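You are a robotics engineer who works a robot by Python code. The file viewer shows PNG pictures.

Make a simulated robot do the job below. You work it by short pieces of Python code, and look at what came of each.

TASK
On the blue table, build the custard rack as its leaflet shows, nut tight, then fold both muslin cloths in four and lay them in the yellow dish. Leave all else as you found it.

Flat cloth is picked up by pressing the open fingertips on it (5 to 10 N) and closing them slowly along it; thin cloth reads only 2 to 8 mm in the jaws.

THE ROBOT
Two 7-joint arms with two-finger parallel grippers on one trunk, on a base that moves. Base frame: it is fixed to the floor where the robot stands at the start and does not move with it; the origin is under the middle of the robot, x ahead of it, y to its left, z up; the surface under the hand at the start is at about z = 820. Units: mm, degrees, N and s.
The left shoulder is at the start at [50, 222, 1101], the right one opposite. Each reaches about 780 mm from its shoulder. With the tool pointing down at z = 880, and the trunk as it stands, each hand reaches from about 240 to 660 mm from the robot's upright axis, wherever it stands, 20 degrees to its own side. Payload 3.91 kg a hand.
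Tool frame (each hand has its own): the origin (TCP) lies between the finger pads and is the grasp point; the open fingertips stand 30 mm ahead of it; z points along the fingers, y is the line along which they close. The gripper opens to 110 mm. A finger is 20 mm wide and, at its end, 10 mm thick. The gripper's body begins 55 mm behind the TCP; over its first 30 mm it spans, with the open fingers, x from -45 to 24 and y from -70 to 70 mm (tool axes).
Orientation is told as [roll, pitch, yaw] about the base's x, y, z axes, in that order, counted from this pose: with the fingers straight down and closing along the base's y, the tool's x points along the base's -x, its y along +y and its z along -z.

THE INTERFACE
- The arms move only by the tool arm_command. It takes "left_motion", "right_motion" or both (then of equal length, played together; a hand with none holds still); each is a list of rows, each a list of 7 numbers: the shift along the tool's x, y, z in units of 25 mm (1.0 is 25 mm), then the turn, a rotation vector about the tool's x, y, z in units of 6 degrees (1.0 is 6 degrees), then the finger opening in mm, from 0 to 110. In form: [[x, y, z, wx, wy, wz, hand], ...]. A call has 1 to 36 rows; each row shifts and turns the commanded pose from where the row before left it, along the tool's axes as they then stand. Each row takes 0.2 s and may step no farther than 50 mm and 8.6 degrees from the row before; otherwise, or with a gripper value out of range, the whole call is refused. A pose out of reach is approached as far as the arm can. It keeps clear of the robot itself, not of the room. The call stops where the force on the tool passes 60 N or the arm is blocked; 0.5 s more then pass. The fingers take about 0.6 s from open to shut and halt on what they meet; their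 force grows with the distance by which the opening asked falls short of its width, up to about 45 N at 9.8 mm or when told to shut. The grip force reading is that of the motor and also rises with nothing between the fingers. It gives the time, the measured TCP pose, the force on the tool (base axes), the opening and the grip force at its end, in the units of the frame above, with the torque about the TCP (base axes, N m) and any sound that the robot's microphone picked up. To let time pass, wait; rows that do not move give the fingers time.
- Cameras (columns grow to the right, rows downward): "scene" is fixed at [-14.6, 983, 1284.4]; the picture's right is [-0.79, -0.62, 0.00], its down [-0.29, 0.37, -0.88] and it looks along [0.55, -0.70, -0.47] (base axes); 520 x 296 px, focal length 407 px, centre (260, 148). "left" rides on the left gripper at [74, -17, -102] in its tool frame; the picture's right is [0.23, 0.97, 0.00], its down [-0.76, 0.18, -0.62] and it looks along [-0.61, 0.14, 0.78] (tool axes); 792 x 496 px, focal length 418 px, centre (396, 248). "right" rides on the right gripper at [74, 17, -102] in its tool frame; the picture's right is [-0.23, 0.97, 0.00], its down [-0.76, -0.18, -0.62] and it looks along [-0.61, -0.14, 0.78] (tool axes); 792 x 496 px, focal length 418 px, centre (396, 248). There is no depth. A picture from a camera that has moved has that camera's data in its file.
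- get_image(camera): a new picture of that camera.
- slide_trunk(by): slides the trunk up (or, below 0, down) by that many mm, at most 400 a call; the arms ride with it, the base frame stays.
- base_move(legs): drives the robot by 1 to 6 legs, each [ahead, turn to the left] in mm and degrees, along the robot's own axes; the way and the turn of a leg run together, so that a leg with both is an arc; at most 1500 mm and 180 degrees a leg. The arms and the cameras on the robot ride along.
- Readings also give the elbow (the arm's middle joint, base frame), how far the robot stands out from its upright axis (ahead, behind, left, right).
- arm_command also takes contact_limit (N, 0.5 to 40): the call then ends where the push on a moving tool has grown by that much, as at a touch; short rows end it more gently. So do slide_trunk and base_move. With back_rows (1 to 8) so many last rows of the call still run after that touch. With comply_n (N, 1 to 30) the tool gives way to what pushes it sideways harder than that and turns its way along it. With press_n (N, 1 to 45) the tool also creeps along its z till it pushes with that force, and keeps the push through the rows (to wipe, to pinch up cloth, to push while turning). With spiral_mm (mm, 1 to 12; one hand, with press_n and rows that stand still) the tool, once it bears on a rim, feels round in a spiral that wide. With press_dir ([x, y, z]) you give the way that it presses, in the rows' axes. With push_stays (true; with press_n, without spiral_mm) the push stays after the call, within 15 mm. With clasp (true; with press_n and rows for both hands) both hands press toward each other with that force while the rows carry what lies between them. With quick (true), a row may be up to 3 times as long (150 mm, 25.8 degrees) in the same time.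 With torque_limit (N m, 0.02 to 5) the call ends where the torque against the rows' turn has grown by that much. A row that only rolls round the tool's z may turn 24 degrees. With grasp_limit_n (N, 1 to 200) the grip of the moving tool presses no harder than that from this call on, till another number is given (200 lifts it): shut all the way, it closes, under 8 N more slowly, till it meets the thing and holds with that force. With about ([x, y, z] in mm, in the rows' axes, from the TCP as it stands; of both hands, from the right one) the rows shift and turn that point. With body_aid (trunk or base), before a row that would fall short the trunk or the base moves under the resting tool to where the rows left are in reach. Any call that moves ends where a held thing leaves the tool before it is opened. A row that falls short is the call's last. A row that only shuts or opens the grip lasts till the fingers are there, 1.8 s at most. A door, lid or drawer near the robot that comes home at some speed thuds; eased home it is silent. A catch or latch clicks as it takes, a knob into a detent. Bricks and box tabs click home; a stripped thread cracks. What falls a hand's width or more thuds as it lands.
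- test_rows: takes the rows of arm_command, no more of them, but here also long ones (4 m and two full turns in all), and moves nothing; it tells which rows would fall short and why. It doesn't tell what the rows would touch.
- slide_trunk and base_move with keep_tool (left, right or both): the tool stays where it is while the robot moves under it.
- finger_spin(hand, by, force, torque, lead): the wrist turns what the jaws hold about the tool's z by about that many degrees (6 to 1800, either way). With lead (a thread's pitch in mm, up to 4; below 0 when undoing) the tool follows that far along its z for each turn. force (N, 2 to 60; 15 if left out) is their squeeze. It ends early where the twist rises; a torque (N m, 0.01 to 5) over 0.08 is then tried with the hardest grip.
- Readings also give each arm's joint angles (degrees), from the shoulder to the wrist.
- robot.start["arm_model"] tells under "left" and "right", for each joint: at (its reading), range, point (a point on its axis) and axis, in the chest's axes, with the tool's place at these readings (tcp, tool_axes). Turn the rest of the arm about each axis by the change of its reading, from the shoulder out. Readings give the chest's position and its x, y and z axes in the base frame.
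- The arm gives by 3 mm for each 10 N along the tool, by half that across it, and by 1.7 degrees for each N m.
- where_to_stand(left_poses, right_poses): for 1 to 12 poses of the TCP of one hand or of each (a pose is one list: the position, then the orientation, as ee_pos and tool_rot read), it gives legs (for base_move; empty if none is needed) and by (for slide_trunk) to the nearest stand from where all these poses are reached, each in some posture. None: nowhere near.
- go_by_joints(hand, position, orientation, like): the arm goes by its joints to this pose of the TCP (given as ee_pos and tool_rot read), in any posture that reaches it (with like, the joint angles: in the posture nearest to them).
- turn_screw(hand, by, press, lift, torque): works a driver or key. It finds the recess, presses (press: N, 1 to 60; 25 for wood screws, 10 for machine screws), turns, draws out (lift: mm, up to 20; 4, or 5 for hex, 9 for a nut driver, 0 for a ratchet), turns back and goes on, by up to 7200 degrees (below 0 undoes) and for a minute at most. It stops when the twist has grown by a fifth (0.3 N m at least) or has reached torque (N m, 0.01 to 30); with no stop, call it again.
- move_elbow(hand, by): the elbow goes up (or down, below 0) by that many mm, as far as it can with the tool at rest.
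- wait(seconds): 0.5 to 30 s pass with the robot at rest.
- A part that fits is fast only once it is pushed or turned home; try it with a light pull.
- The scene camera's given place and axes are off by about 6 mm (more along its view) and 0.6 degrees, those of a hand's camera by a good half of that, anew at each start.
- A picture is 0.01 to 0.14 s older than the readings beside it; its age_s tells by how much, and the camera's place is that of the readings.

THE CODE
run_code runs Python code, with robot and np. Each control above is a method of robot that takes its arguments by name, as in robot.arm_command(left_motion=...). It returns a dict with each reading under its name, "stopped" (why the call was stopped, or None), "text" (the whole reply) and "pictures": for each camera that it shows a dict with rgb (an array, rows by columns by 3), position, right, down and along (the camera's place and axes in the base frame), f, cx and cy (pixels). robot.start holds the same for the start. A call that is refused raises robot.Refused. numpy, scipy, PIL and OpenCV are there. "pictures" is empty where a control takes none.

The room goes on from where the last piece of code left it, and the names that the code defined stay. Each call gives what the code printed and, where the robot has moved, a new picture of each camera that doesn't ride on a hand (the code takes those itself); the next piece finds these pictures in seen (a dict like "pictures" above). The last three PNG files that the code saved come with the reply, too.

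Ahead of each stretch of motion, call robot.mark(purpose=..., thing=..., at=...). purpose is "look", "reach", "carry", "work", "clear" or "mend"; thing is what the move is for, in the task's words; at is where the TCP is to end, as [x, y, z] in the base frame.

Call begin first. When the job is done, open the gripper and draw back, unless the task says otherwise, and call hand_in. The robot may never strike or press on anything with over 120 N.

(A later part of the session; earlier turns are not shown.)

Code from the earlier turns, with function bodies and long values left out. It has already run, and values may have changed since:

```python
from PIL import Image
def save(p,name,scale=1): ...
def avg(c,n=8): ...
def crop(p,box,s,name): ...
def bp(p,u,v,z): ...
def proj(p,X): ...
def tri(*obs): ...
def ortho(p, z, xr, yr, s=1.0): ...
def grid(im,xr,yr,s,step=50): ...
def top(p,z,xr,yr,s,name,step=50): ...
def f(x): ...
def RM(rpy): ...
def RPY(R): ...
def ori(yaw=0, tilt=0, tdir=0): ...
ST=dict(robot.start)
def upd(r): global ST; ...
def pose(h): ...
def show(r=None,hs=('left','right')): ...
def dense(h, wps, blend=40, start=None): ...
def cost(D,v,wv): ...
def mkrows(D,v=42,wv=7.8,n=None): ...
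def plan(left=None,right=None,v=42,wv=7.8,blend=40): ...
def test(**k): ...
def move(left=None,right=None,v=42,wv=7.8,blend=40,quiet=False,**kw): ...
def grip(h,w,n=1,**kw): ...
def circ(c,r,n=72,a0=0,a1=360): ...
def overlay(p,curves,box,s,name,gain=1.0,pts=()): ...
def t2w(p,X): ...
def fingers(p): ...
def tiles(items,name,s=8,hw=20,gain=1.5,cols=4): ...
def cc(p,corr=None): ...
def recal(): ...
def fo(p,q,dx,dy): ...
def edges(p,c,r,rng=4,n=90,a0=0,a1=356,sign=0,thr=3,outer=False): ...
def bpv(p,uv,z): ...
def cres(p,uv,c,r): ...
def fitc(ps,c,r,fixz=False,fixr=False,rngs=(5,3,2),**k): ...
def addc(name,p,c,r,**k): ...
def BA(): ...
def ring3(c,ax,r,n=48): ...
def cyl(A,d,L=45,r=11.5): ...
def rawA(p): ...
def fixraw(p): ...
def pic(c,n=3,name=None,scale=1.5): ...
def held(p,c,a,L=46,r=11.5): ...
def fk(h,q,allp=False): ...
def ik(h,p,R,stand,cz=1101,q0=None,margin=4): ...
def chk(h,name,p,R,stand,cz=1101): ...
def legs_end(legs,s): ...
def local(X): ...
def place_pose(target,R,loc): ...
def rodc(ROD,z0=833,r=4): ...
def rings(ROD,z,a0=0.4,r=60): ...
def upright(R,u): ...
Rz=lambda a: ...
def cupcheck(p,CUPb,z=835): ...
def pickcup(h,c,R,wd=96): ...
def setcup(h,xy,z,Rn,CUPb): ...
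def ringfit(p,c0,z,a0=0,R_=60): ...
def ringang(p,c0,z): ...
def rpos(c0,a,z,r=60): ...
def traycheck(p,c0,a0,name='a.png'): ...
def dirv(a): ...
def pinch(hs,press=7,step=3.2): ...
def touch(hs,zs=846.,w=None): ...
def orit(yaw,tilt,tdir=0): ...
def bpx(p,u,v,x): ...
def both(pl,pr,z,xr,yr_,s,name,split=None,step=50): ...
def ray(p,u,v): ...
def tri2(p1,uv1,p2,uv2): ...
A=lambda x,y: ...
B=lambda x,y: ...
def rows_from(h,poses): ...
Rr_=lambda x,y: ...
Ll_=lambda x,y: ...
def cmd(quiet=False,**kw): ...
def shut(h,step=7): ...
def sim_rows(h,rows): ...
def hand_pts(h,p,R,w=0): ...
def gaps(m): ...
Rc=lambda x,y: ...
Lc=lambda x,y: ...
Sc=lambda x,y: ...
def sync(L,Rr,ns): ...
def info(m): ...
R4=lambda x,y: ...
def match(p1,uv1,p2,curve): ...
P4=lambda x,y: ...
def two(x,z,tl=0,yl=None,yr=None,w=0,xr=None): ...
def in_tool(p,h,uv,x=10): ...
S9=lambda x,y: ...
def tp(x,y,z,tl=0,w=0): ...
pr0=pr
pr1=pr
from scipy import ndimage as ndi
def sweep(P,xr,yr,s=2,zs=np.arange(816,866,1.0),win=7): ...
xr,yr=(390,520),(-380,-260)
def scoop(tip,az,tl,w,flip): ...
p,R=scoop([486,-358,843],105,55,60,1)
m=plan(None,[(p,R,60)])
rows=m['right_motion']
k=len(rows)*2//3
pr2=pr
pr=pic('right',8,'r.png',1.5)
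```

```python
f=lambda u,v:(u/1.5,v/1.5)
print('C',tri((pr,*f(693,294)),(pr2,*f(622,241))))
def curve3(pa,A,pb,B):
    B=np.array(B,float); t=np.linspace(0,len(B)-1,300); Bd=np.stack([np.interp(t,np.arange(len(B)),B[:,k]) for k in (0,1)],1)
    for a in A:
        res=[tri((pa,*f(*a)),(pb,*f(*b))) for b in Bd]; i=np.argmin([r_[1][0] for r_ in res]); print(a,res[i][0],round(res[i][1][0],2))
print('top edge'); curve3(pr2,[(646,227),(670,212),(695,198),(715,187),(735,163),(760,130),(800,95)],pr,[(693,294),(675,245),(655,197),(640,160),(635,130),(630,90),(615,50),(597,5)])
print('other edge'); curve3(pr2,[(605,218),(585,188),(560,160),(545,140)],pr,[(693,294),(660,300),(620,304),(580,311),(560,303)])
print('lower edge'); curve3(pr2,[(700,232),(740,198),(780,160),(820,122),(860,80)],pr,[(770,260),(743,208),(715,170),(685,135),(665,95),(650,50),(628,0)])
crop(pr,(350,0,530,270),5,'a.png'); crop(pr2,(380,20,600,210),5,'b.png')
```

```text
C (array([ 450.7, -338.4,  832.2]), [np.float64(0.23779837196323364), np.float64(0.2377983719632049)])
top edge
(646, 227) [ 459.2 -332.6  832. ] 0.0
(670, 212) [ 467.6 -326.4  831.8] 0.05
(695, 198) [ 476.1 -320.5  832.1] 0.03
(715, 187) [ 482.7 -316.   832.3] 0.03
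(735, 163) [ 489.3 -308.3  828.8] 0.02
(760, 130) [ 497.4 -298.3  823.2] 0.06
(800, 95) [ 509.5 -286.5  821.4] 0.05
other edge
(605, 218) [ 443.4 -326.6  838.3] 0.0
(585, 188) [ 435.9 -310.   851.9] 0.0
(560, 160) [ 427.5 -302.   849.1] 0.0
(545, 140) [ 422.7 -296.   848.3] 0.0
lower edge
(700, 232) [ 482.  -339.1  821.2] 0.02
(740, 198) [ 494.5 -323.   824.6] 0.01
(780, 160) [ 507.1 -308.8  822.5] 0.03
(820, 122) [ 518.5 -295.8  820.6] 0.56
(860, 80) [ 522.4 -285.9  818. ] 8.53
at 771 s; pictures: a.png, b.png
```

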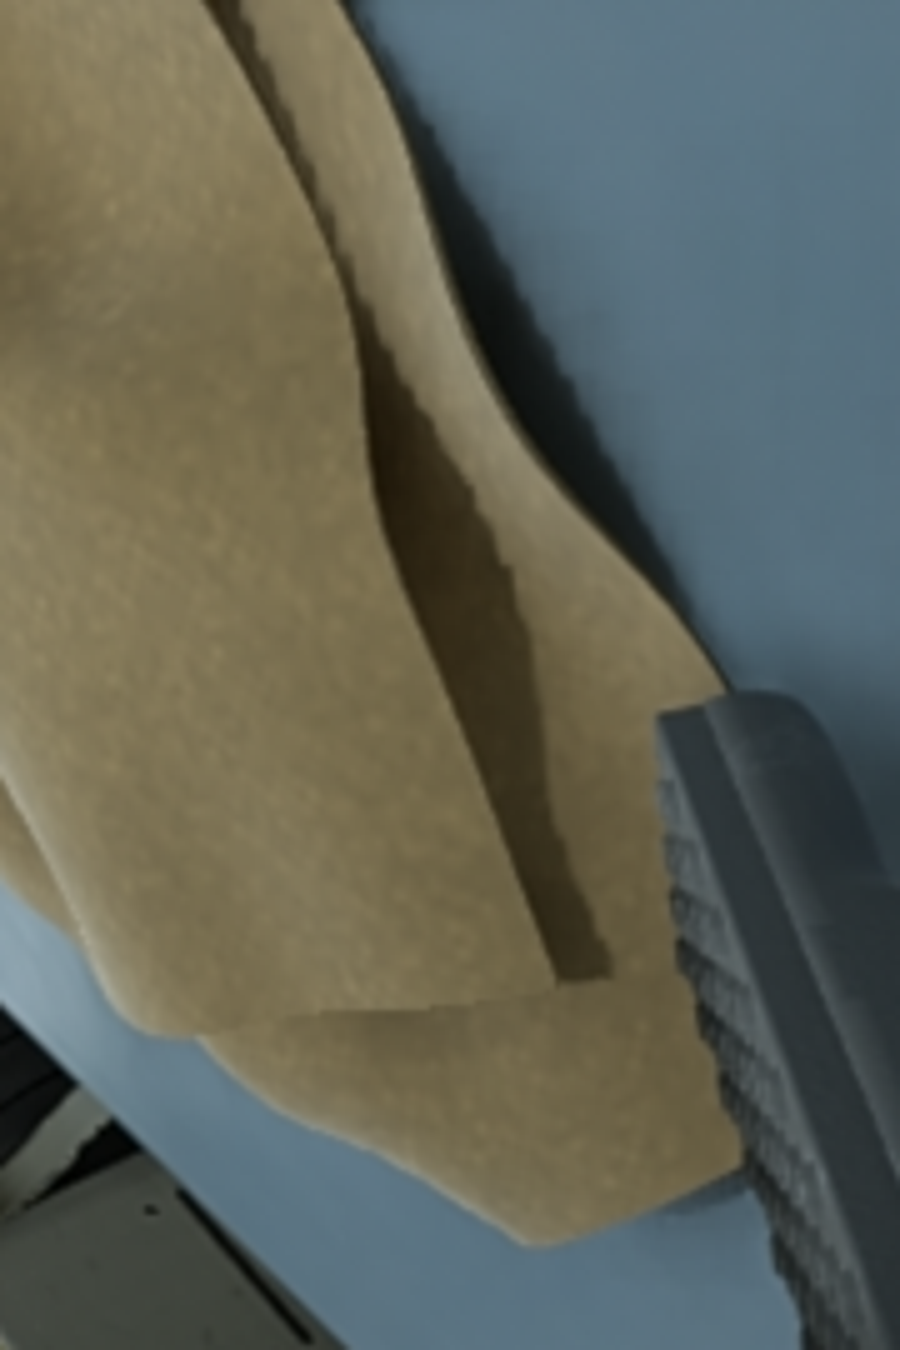

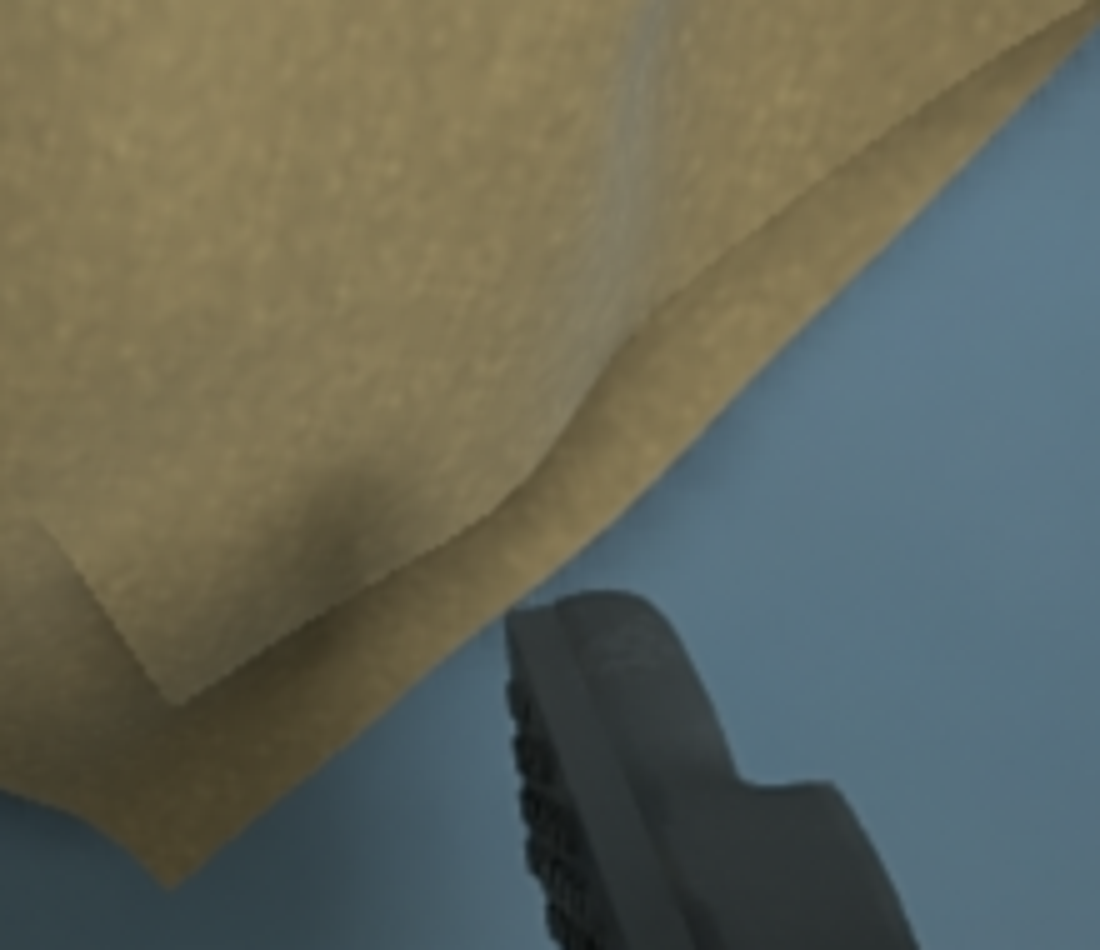

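```python
C0=np.array([450.7,-338.4]); az=40.7; e=np.array([np.cos(np.radians(az)),np.sin(np.radians(az))]); nn=np.array([-e[1],e[0]])
RQ=ori(az-270,2.8,az+180); cq=C0+31.5*e+1*nn
def Q(zt): return np.r_[cq,zt]-30*RQ[:,2]
robot.mark(purpose='reach',thing='tan muslin cloth',at=[float(v) for v in Q(824).round()])
m=plan(None,[([482,-345,905],ori(-195,28,112),68),(Q(856),RQ,73),(Q(846),RQ,73)],v=30); ok,g=info(m)
print(np.round([ (x[0]+30*x[1][:,2])[2]-abs(x[1][2,1])*45 for x in sim_rows('right',m['right_motion'])]))
if ok: cmd(**m)
pr3=pr
pr=pic('right',8,'r.png',1.5)
print(RQ[:,1], proj(pr,np.array([[450.7,-338.4,832.2]]))*1.5)
```

```text
gap 281.0 step [(10, np.float64(7.6))]
every row is in reach
[833. 838. 843. 849. 854. 858. 860. 860. 860. 859. 858. 853. 844.]
t 774.5 stopped None base [136.0, -133.5, -10.5] chest [134.1, -132.4, 1104.3]
  right [474.3, -315.9, 875.9] [2.7, 0.3, 130.7] F [-1.0, 0.8, 0.0] T [-0.16, -0.06, 0.08] w 73.2 g 0.1 q [110.5, 31.5, -121.3, 116.2, -81.2, 67.3, 116.6] el [363.0, -544.0, 1186.0]
  > right joints allow a turn about the tool's z of: [60.0, -290.0]
  > stops so far: 1
[-0.8 -0.7  0. ] [[714.2 220.2]]
at 774 s; pictures: scene, r.png
```

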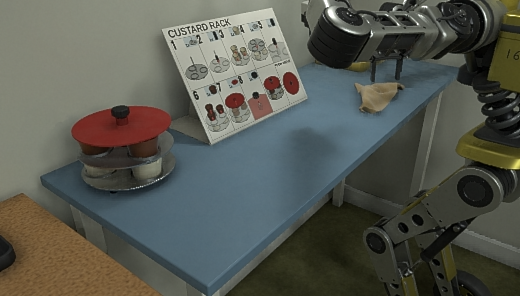

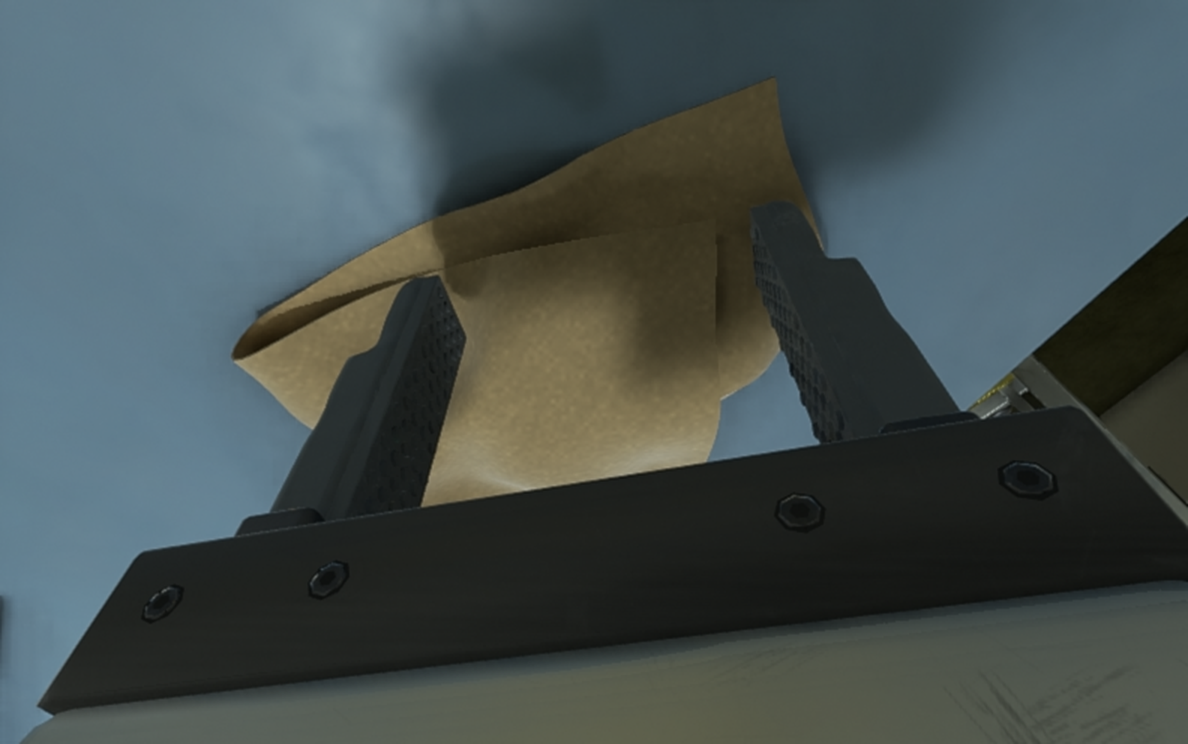

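```python
move(right=[(Q(829),RQ,73)],v=12,quiet=True)
r=move(right=[(Q(817),RQ,73)],v=3,contact_limit=5)
p,R=pose('right'); print('tips',(p+30*R[:,2]+R[:,1]*41).round(1),(p+30*R[:,2]-R[:,1]*41).round(1))
pr=pic('right',8,'r.png',1.5)
```

```text
t 776.8 stopped stopped in row 5 (right hand): the force on the tool changed by as much as was asked; the commanded pose now lies on the row's line, as far along as the tool got base [136.0, -133.4, -10.5] chest [134.0, -132.3, 1104.2]
  right [475.5, -315.4, 854.4] [3.0, -0.3, 130.8] F [-0.9, 1.0, 0.8] T [-0.21, -0.07, -0.04] w 72.9 g 0.1 q [107.5, 30.7, -122.4, 114.7, -83.3, 65.5, 116.6] el [370.0, -541.0, 1173.0]
  > right joints allow a turn about the tool's z of: [60.0, -290.0]
  > stops so far: 1
  > stopped in row 5 (right hand): the force on the tool changed by as much as was asked; the commanded pose now lies on the row's line, as far along as the tool got
tips [ 443.2 -343.1  826.6] [ 505.2 -289.5  822.3]
at 777 s; pictures: scene, r.png
```

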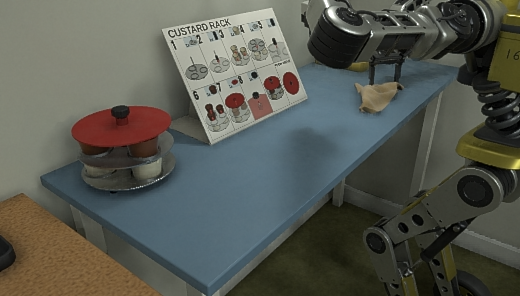

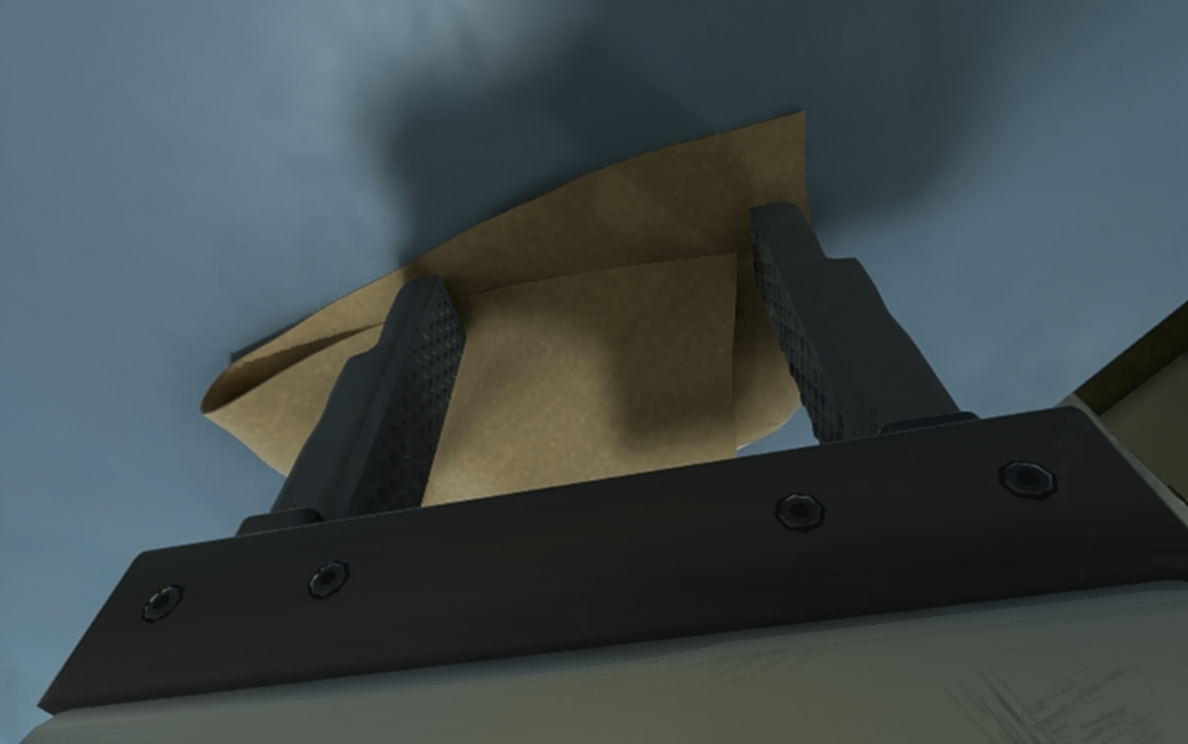

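```python
for z in (824,828,832): print(z,bp(pr,737/1.5,253/1.5,z).round(1))
robot.mark(purpose='work',thing='tan muslin cloth',at=[490,-303,853])
def sweepclose(w0,w1,step=3.4,pre=2):
    n=int(np.ceil((w0-w1)/step)); d=(w0-w1)/n
    return [[0,0,0.004,0,0,0,float(w0)]]*pre+[[0,-d/2/25,0.004,0,0,0,float(w0-d*(i+1))] for i in range(n)]
r=cmd(right_motion=sweepclose(73,36),press_n=5,grasp_limit_n=200)
pr=pic('right',8,'r.png',1.5)
```

```text
824 [ 447.7 -337.   824. ]
828 [ 449.7 -338.3  828. ]
832 [ 451.8 -339.6  832. ]
t 779.7 stopped None base [136.0, -133.5, -10.5] chest [133.8, -132.3, 1104.3]
  right [489.3, -304.0, 853.2] [3.0, -0.1, 130.5] F [-2.1, 0.8, 5.8] T [-0.23, -0.12, 0.11] w 36.2 g 0.0 q [106.3, 27.7, -121.3, 111.0, -82.3, 65.9, 116.3] el [380.0, -529.0, 1170.0]
  > right joints allow a turn about the tool's z of: [60.0, -280.0]
  > stops so far: 1
at 780 s; pictures: scene, r.png
```

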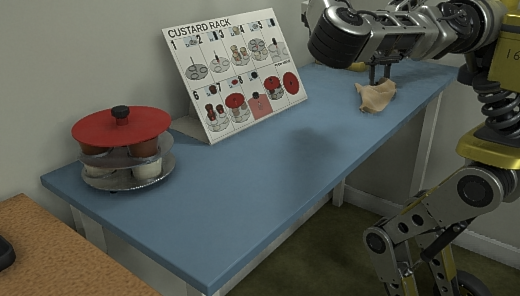

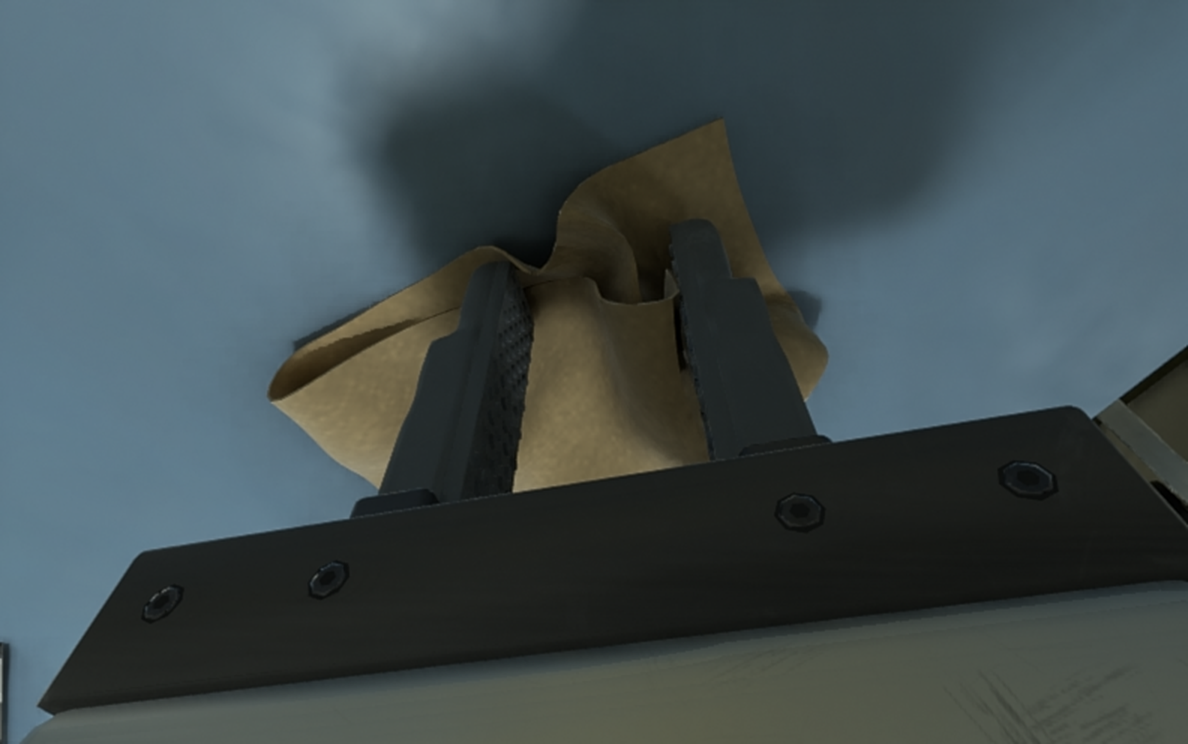

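```python
def bright(p,box,s,name,g=0.65):
    im=Image.fromarray(p['rgb']).crop(box); a=np.array(im.resize((im.width*s,im.height*s),Image.BICUBIC)).astype(float)
    Image.fromarray(np.clip((a/255)**g*300,0,255).astype('uint8')).save(name)
pr=pic('right',12); bright(pr,(290,70,560,320),4,'a.png')
ps=pic('scene',12); crop(ps,(345,65,415,120),14,'s.png')
```

```text
at 780 s; pictures: a.png, s.png
```

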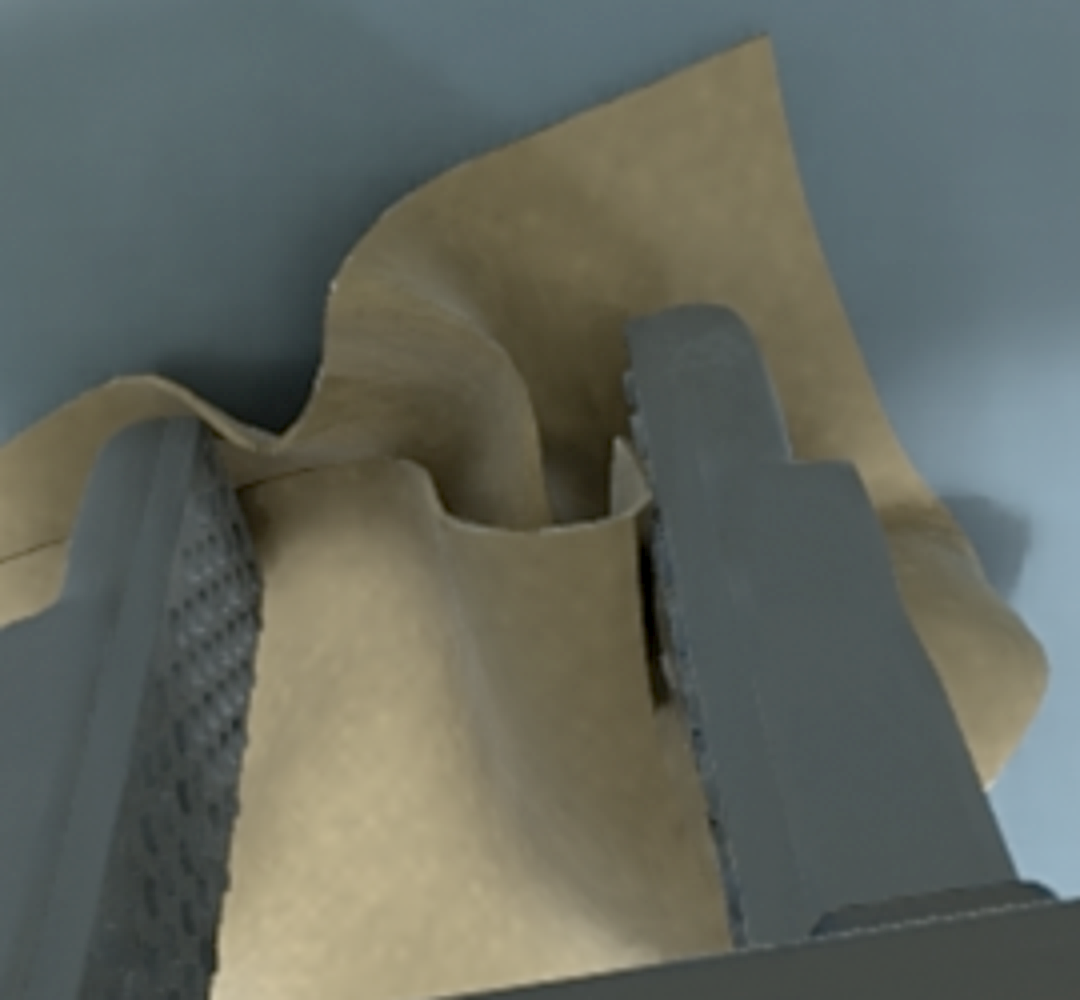

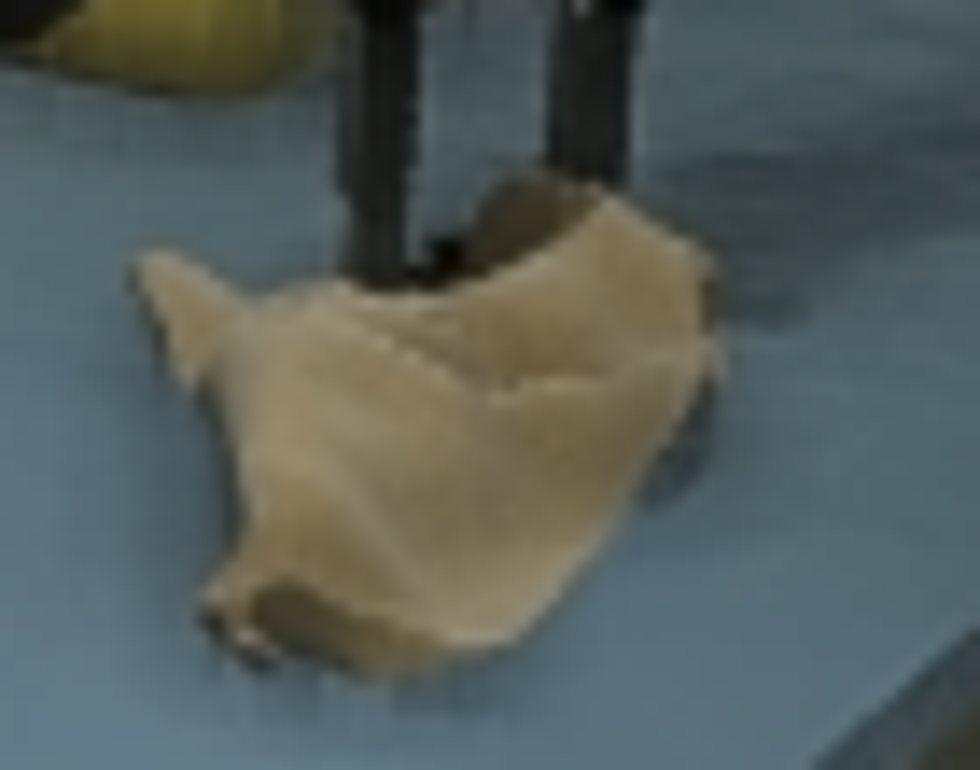

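```python
def onplane(p,u,v,t):
    o,d=ray(p,u,v); k=(t-(o[:2]-C0)@nn)/(d[:2]@nn); q=o+k*d; return np.round([(q[:2]-C0)@e,q[2]],1)
g=lambda u,v:(290+u/4,70+v/4)
for t in (-5,0,5):
    print('top',t,[tuple(onplane(pr,*g(*a),t)) for a in [(240,488),(320,466),(405,460),(440,515),(530,530),(645,505),(620,437)]])
for t in (-20,-15,-10):
    print('low',t,[tuple(onplane(pr,*g(*a),t)) for a in [(140,376),(275,445),(320,380),(335,285),(400,200)]])
p,R=pose('right'); tp_=p+30*R[:,2]; print('fingers s',(tp_[:2]-C0)@e-18,(tp_[:2]-C0)@e+18,'t',(tp_[:2]-C0)@nn, tp_[2])
print('B',bp(pr,*g(768,35),821))
print('apex',tri((pr,*g(560,530)),(ps,345+540/14,65+172/14)))
```

```text
top -5 [(np.float64(66.1), np.float64(830.4)), (np.float64(59.1), np.float64(829.9)), (np.float64(51.7), np.float64(832.2)), (np.float64(49.2), np.float64(842.1)), (np.float64(42.5), np.float64(847.2)), (np.float64(33.6), np.float64(847.3)), (np.float64(34.0), np.float64(836.5))]
top 0 [(np.float64(68.1), np.float64(821.3)), (np.float64(60.5), np.float64(820.6)), (np.float64(52.5), np.float64(823.1)), (np.float64(49.9), np.float64(833.8)), (np.float64(42.7), np.float64(839.2)), (np.float64(33.2), np.float64(839.4)), (np.float64(33.6), np.float64(827.8))]
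top 5 [(np.float64(70.0), np.float64(812.1)), (np.float64(61.9), np.float64(811.4)), (np.float64(53.4), np.float64(814.1)), (np.float64(50.6), np.float64(825.5)), (np.float64(42.9), np.float64(831.3)), (np.float64(32.7), np.float64(831.4)), (np.float64(33.2), np.float64(819.0))]
low -20 [(np.float64(69.3), np.float64(837.0)), (np.float64(58.1), np.float64(853.1)), (np.float64(54.9), np.float64(844.9)), (np.float64(53.7), np.float64(828.9)), (np.float64(47.8), np.float64(814.4))]
low -15 [(np.float64(72.0), np.float64(825.9)), (np.float64(59.8), np.float64(843.5)), (np.float64(56.3), np.float64(834.5)), (np.float64(55.0), np.float64(817.0)), (np.float64(48.5), np.float64(801.1))]
low -10 [(np.float64(74.8), np.float64(814.7)), (np.float64(61.5), np.float64(833.9)), (np.float64(57.7), np.float64(824.1)), (np.float64(56.3), np.float64(805.1)), (np.float64(49.3), np.float64(787.8))]
fingers s 32.126283866671194 68.1262838666712 t 0.9665911498018108 823.2411595873441
B [ 481.5 -349.1  821. ]
apex (array([ 482.8, -318.6,  851.5]), [np.float64(3.1931122307824977), np.float64(3.193112230782545)])
at 780 s; pictures: none, as the robot has not moved
```

```python
r=cmd(right_motion=[[0,0,0,-15/6/5,0,0,36.0]]*5+[[0,0,0,0,0,0,36.0]],about=[0,-25,30],press_n=4)
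p,R=pose('right'); print('tips',(p+30*R[:,2]+R[:,1]*18).round(1),(p+30*R[:,2]-R[:,1]*25).round(1))
pr=pic('right',12); bright(pr,(290,70,560,320),4,'a.png')
ps=pic('scene',12); crop(ps,(345,65,415,120),14,'s.png')
```

```text
t 781.1 stopped None base [136.0, -133.5, -10.5] chest [133.7, -132.3, 1104.3]
  right [496.3, -297.9, 858.8] [17.8, -0.3, 130.5] F [-2.1, -0.5, 8.0] T [-0.05, -0.14, 0.11] w 35.9 g 0.2 q [104.4, 17.5, -120.4, 97.7, -71.3, 79.6, 110.4] el [408.0, -483.0, 1165.9]
  > right joints allow a turn about the tool's z of: [70.0, -280.0]
  > stops so far: 1
tips [ 476.2 -314.9  835.7] [ 507.3 -288.3  822.6]
at 781 s; pictures: scene, a.png, s.png
```

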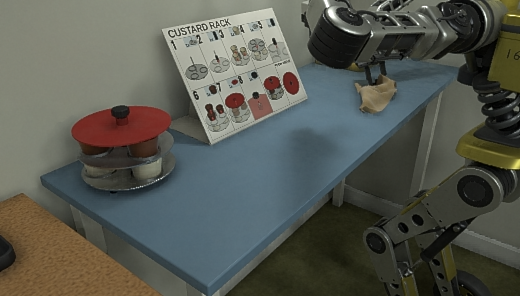

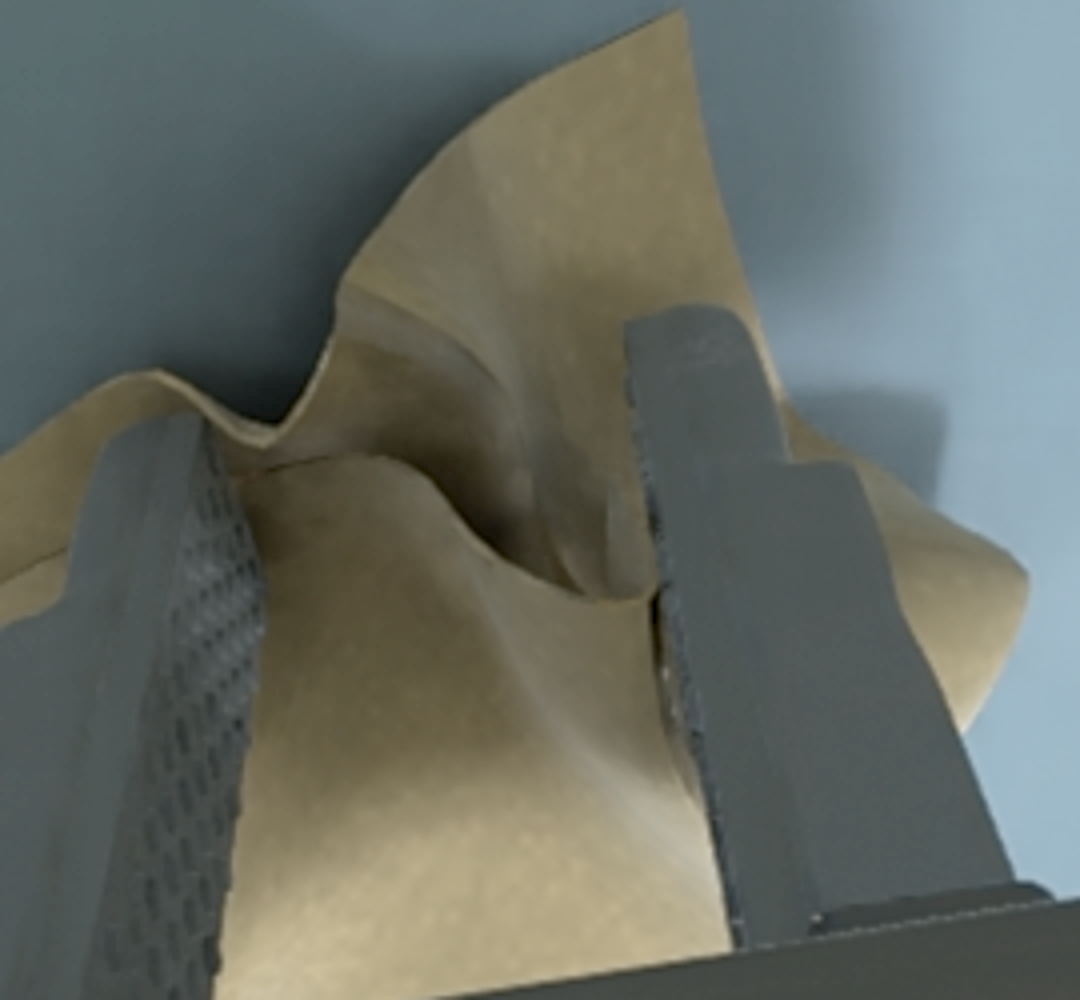

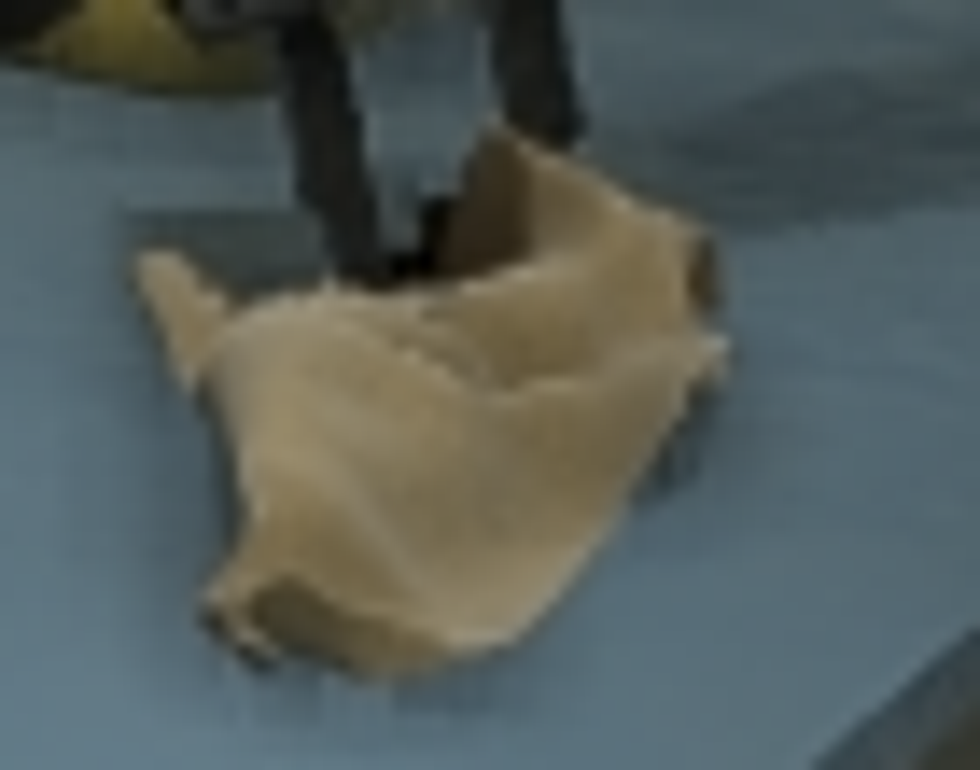

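```python
r=cmd(right_motion=[[0,0,-6/25/4,15/6/4,0,0,36.0]]*4,about=[0,18,30])
p,R=pose('right'); print('tips',(p+30*R[:,2]+R[:,1]*18).round(1),(p+30*R[:,2]-R[:,1]*18).round(1))
pr=pic('right',12); bright(pr,(290,70,560,320),4,'a.png')
ps=pic('scene',12); crop(ps,(345,65,415,120),14,'s.png')
```

```text
t 782.3 stopped None base [136.0, -133.4, -10.5] chest [134.2, -132.3, 1104.3]
  right [491.6, -301.3, 867.9] [3.2, -0.1, 130.6] F [-0.5, 2.2, -1.1] T [-0.18, 0.01, 0.05] w 36.2 g 0.2 q [107.6, 27.7, -119.7, 110.9, -80.5, 67.8, 115.7] el [379.0, -528.0, 1177.0]
  > right joints allow a turn about the tool's z of: [70.0, -280.0]
  > stops so far: 1
tips [ 476.7 -314.   839. ] [ 503.9 -290.7  836.9]
at 782 s; pictures: scene, a.png, s.png
```

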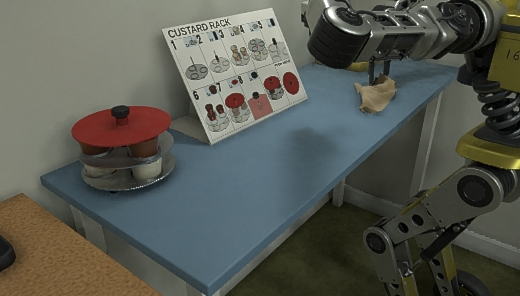

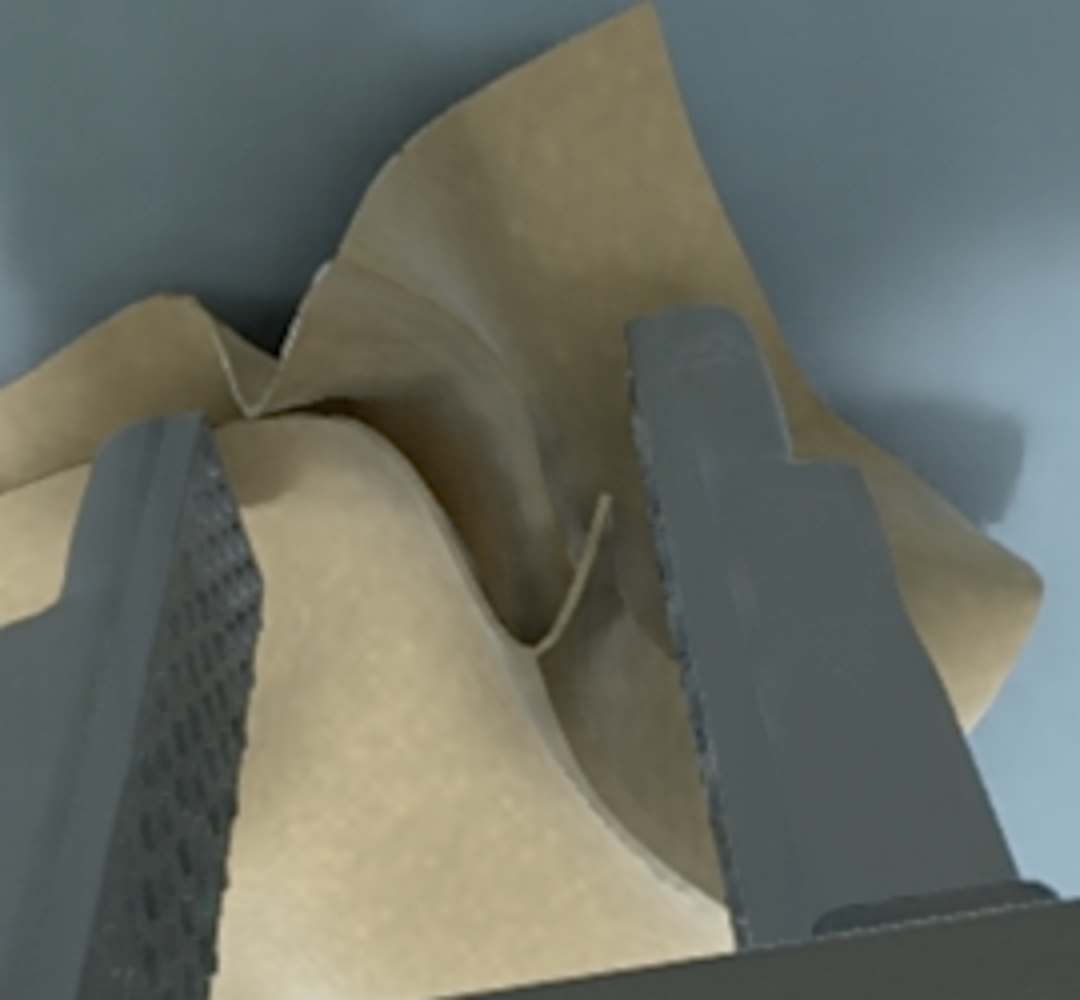

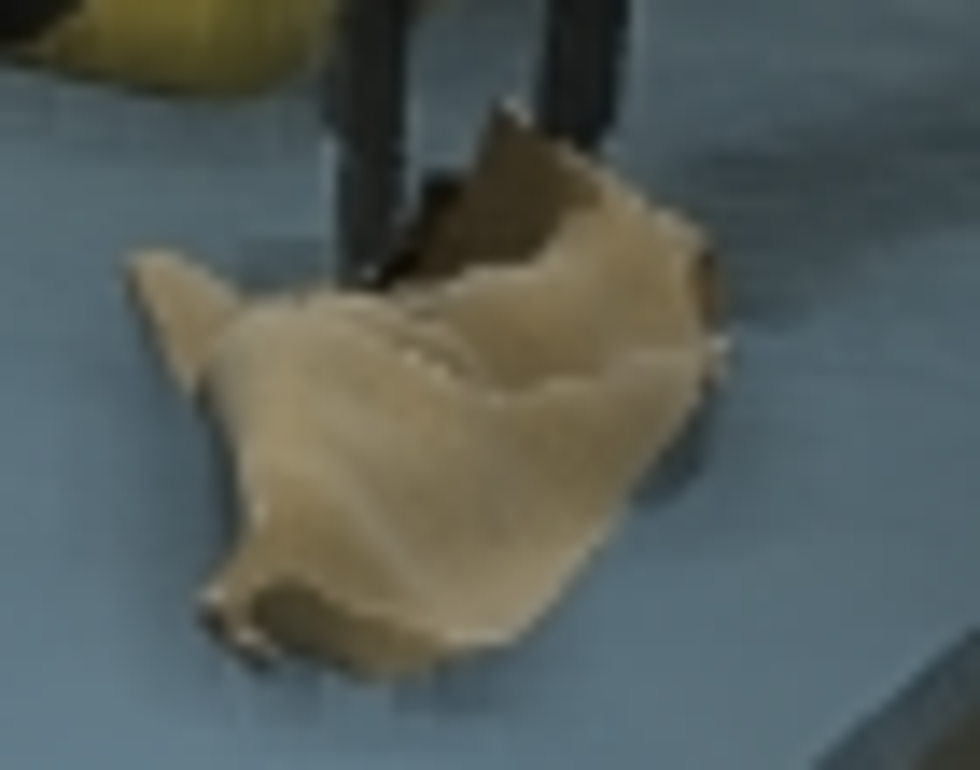

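```python
q=tri((pr,*g(535,652)),(ps,345+508/14,65+103/14)); print(q)
p,R=pose('right'); print('tool',(q[0]-p)@R,'s,t',(q[0][:2]-C0)@e,(q[0][:2]-C0)@nn)
q=tri((pr,*g(255,415)),(ps,345+440/14,65+175/14)); print(q, (q[0]-p)@R)
for t in (-10,-5,0,5,10): print(t,[tuple(map(float,onplane(pr,*g(*a),t))) for a in [(340,418),(430,490),(535,652),(605,495),(550,520)]])
```

```text
(array([ 486.2, -307.7,  871. ]), [np.float64(0.5947078357615804), np.float64(0.5947078357614541)])
tool [ 1.3  8.4 -2.7] s,t 46.91334685169812 0.1585303136716254
(array([ 504.8, -307.6,  850. ]), [np.float64(4.60713620727857), np.float64(4.607136207278401)]) [13.4 -6.9 17.5]
-10 [(59.4, 847.2), (52.6, 861.8), (47.0, 884.6), (40.2, 868.0), (44.4, 869.6)]
-5 [(60.6, 837.3), (53.3, 853.2), (47.2, 877.8), (39.9, 859.8), (44.4, 861.6)]
0 [(61.9, 827.5), (54.0, 844.5), (47.5, 870.9), (39.6, 851.7), (44.4, 853.6)]
5 [(63.1, 817.7), (54.7, 835.8), (47.7, 864.1), (39.3, 843.5), (44.5, 845.5)]
10 [(64.3, 807.9), (55.4, 827.2), (48.0, 857.2), (39.0, 835.3), (44.5, 837.5)]
at 782 s; pictures: none, as the robot has not moved
```

```python
p,R=pose('right')
d=np.r_[-5*e+4*nn,7.0]@R/25
rows=[[d[0]/3,d[1]/3,d[2]/3,0,0,0,w] for w in (34.,31.,27.)]+[[0,0,0,0,0,0,w] for w in (22.,17.,12.,7.,2.,0.,0.)]
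r=cmd(right_motion=rows,grasp_limit_n=200)
pr=pic('right',8); bright(pr,(290,70,560,320),4,'a.png')
ps=pic('scene',8); crop(ps,(345,65,415,120),14,'s.png')
```

```text
t 799.2 stopped None base [136.0, -133.4, -10.5] chest [134.1, -132.3, 1104.3]
  right [485.3, -301.9, 874.4] [3.1, 0.0, 130.6] F [-1.0, 1.8, -1.2] T [-0.25, -0.07, -0.1] w 2.4 g 40.9 q [108.5, 28.6, -119.3, 112.7, -80.3, 68.2, 116.5] el [375.0, -532.0, 1181.0]
  > right joints allow a turn about the tool's z of: [70.0, -290.0]
  > stops so far: 1
at 799 s; pictures: scene, a.png, s.png
```

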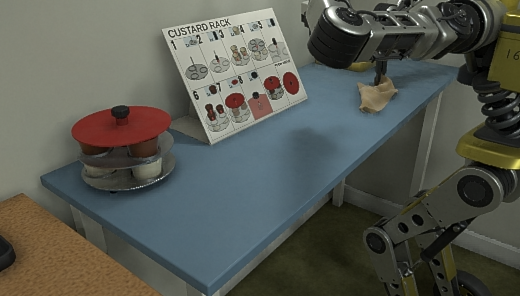

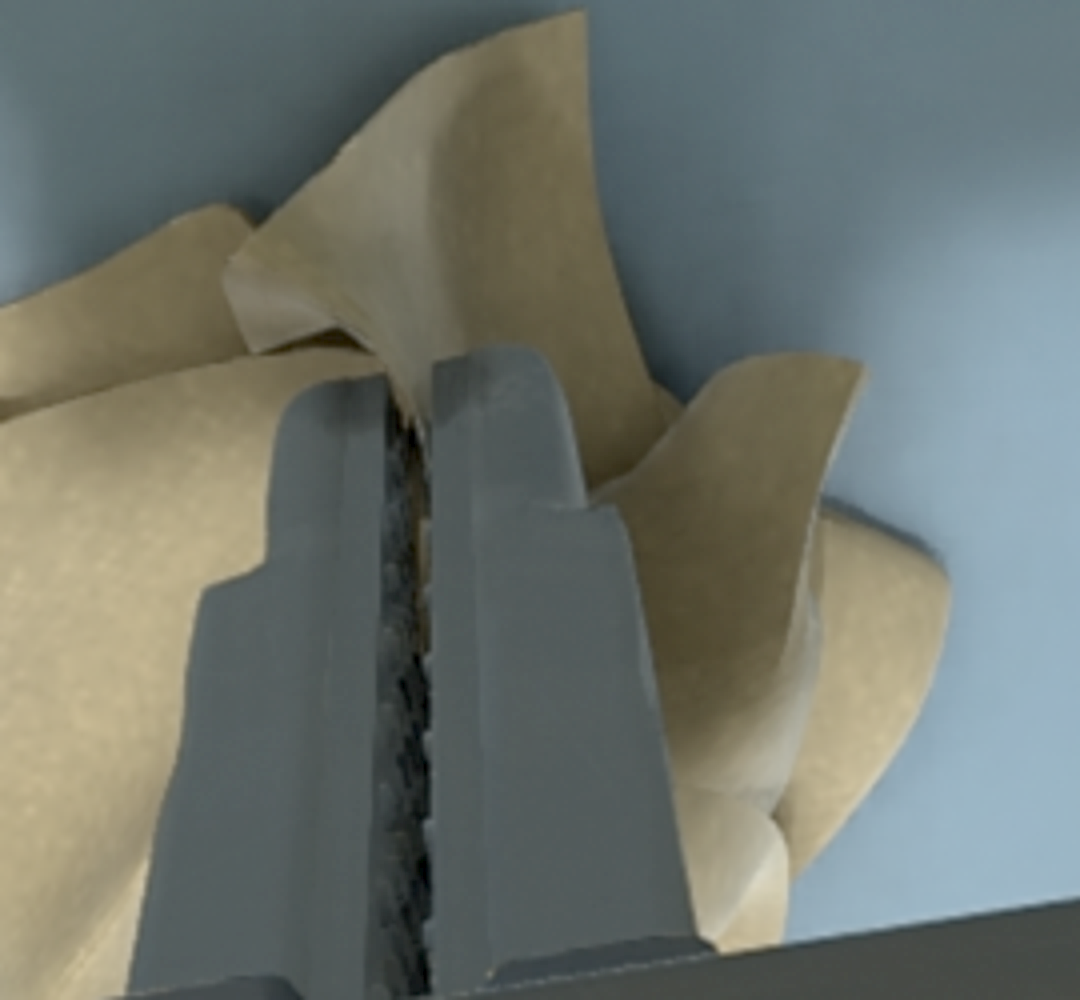

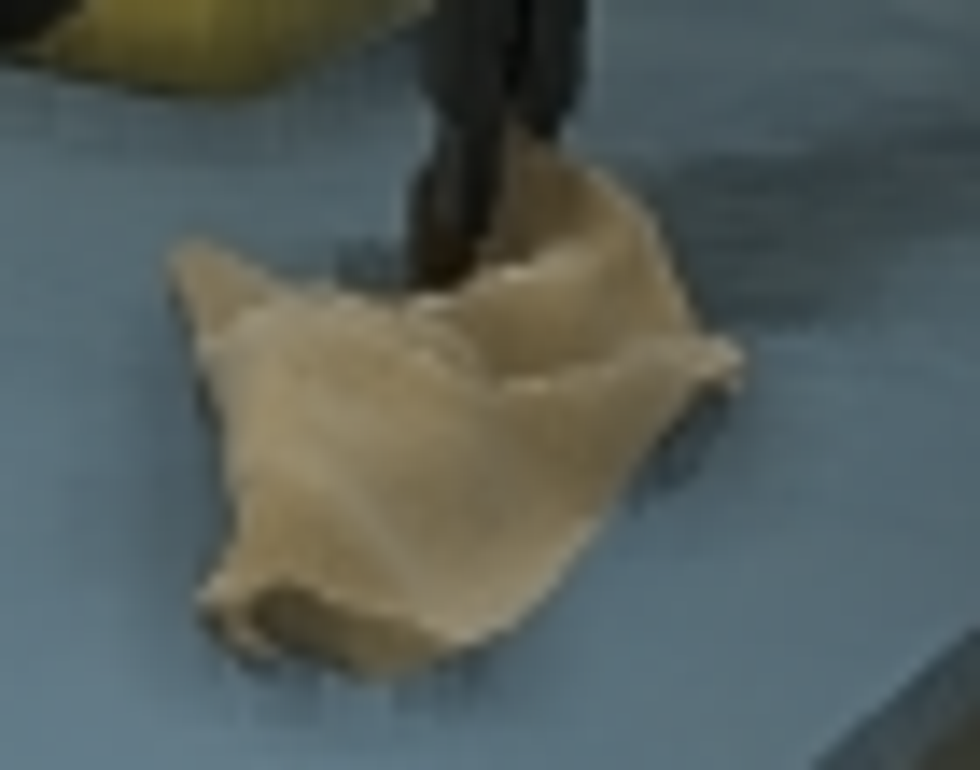

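```python
robot.mark(purpose='carry',thing='tan muslin cloth',at=[478,-315,935])
r=move(right=[([478,-315,935],ori(-235),0)],v=18)
pr=pic('right',8); bright(pr,(230,0,620,330),3,'a.png')
ps=pic('scene',8); crop(ps,(345,50,415,120),13,'s.png')
```

```text
t 800.7 stopped None base [136.0, -133.5, -10.5] chest [134.1, -132.4, 1104.3]
  right [478.1, -315.5, 935.0] [-0.1, -0.2, 125.2] F [0.2, 1.8, -2.0] T [-0.26, 0.24, -0.03] w 2.4 g 40.3 q [115.8, 35.5, -115.2, 117.4, -75.1, 72.3, 119.3] el [342.0, -557.0, 1207.0]
  > right joints allow a turn about the tool's z of: [70.0, -290.0]
  > stops so far: 1
at 801 s; pictures: scene, a.png, s.png
```

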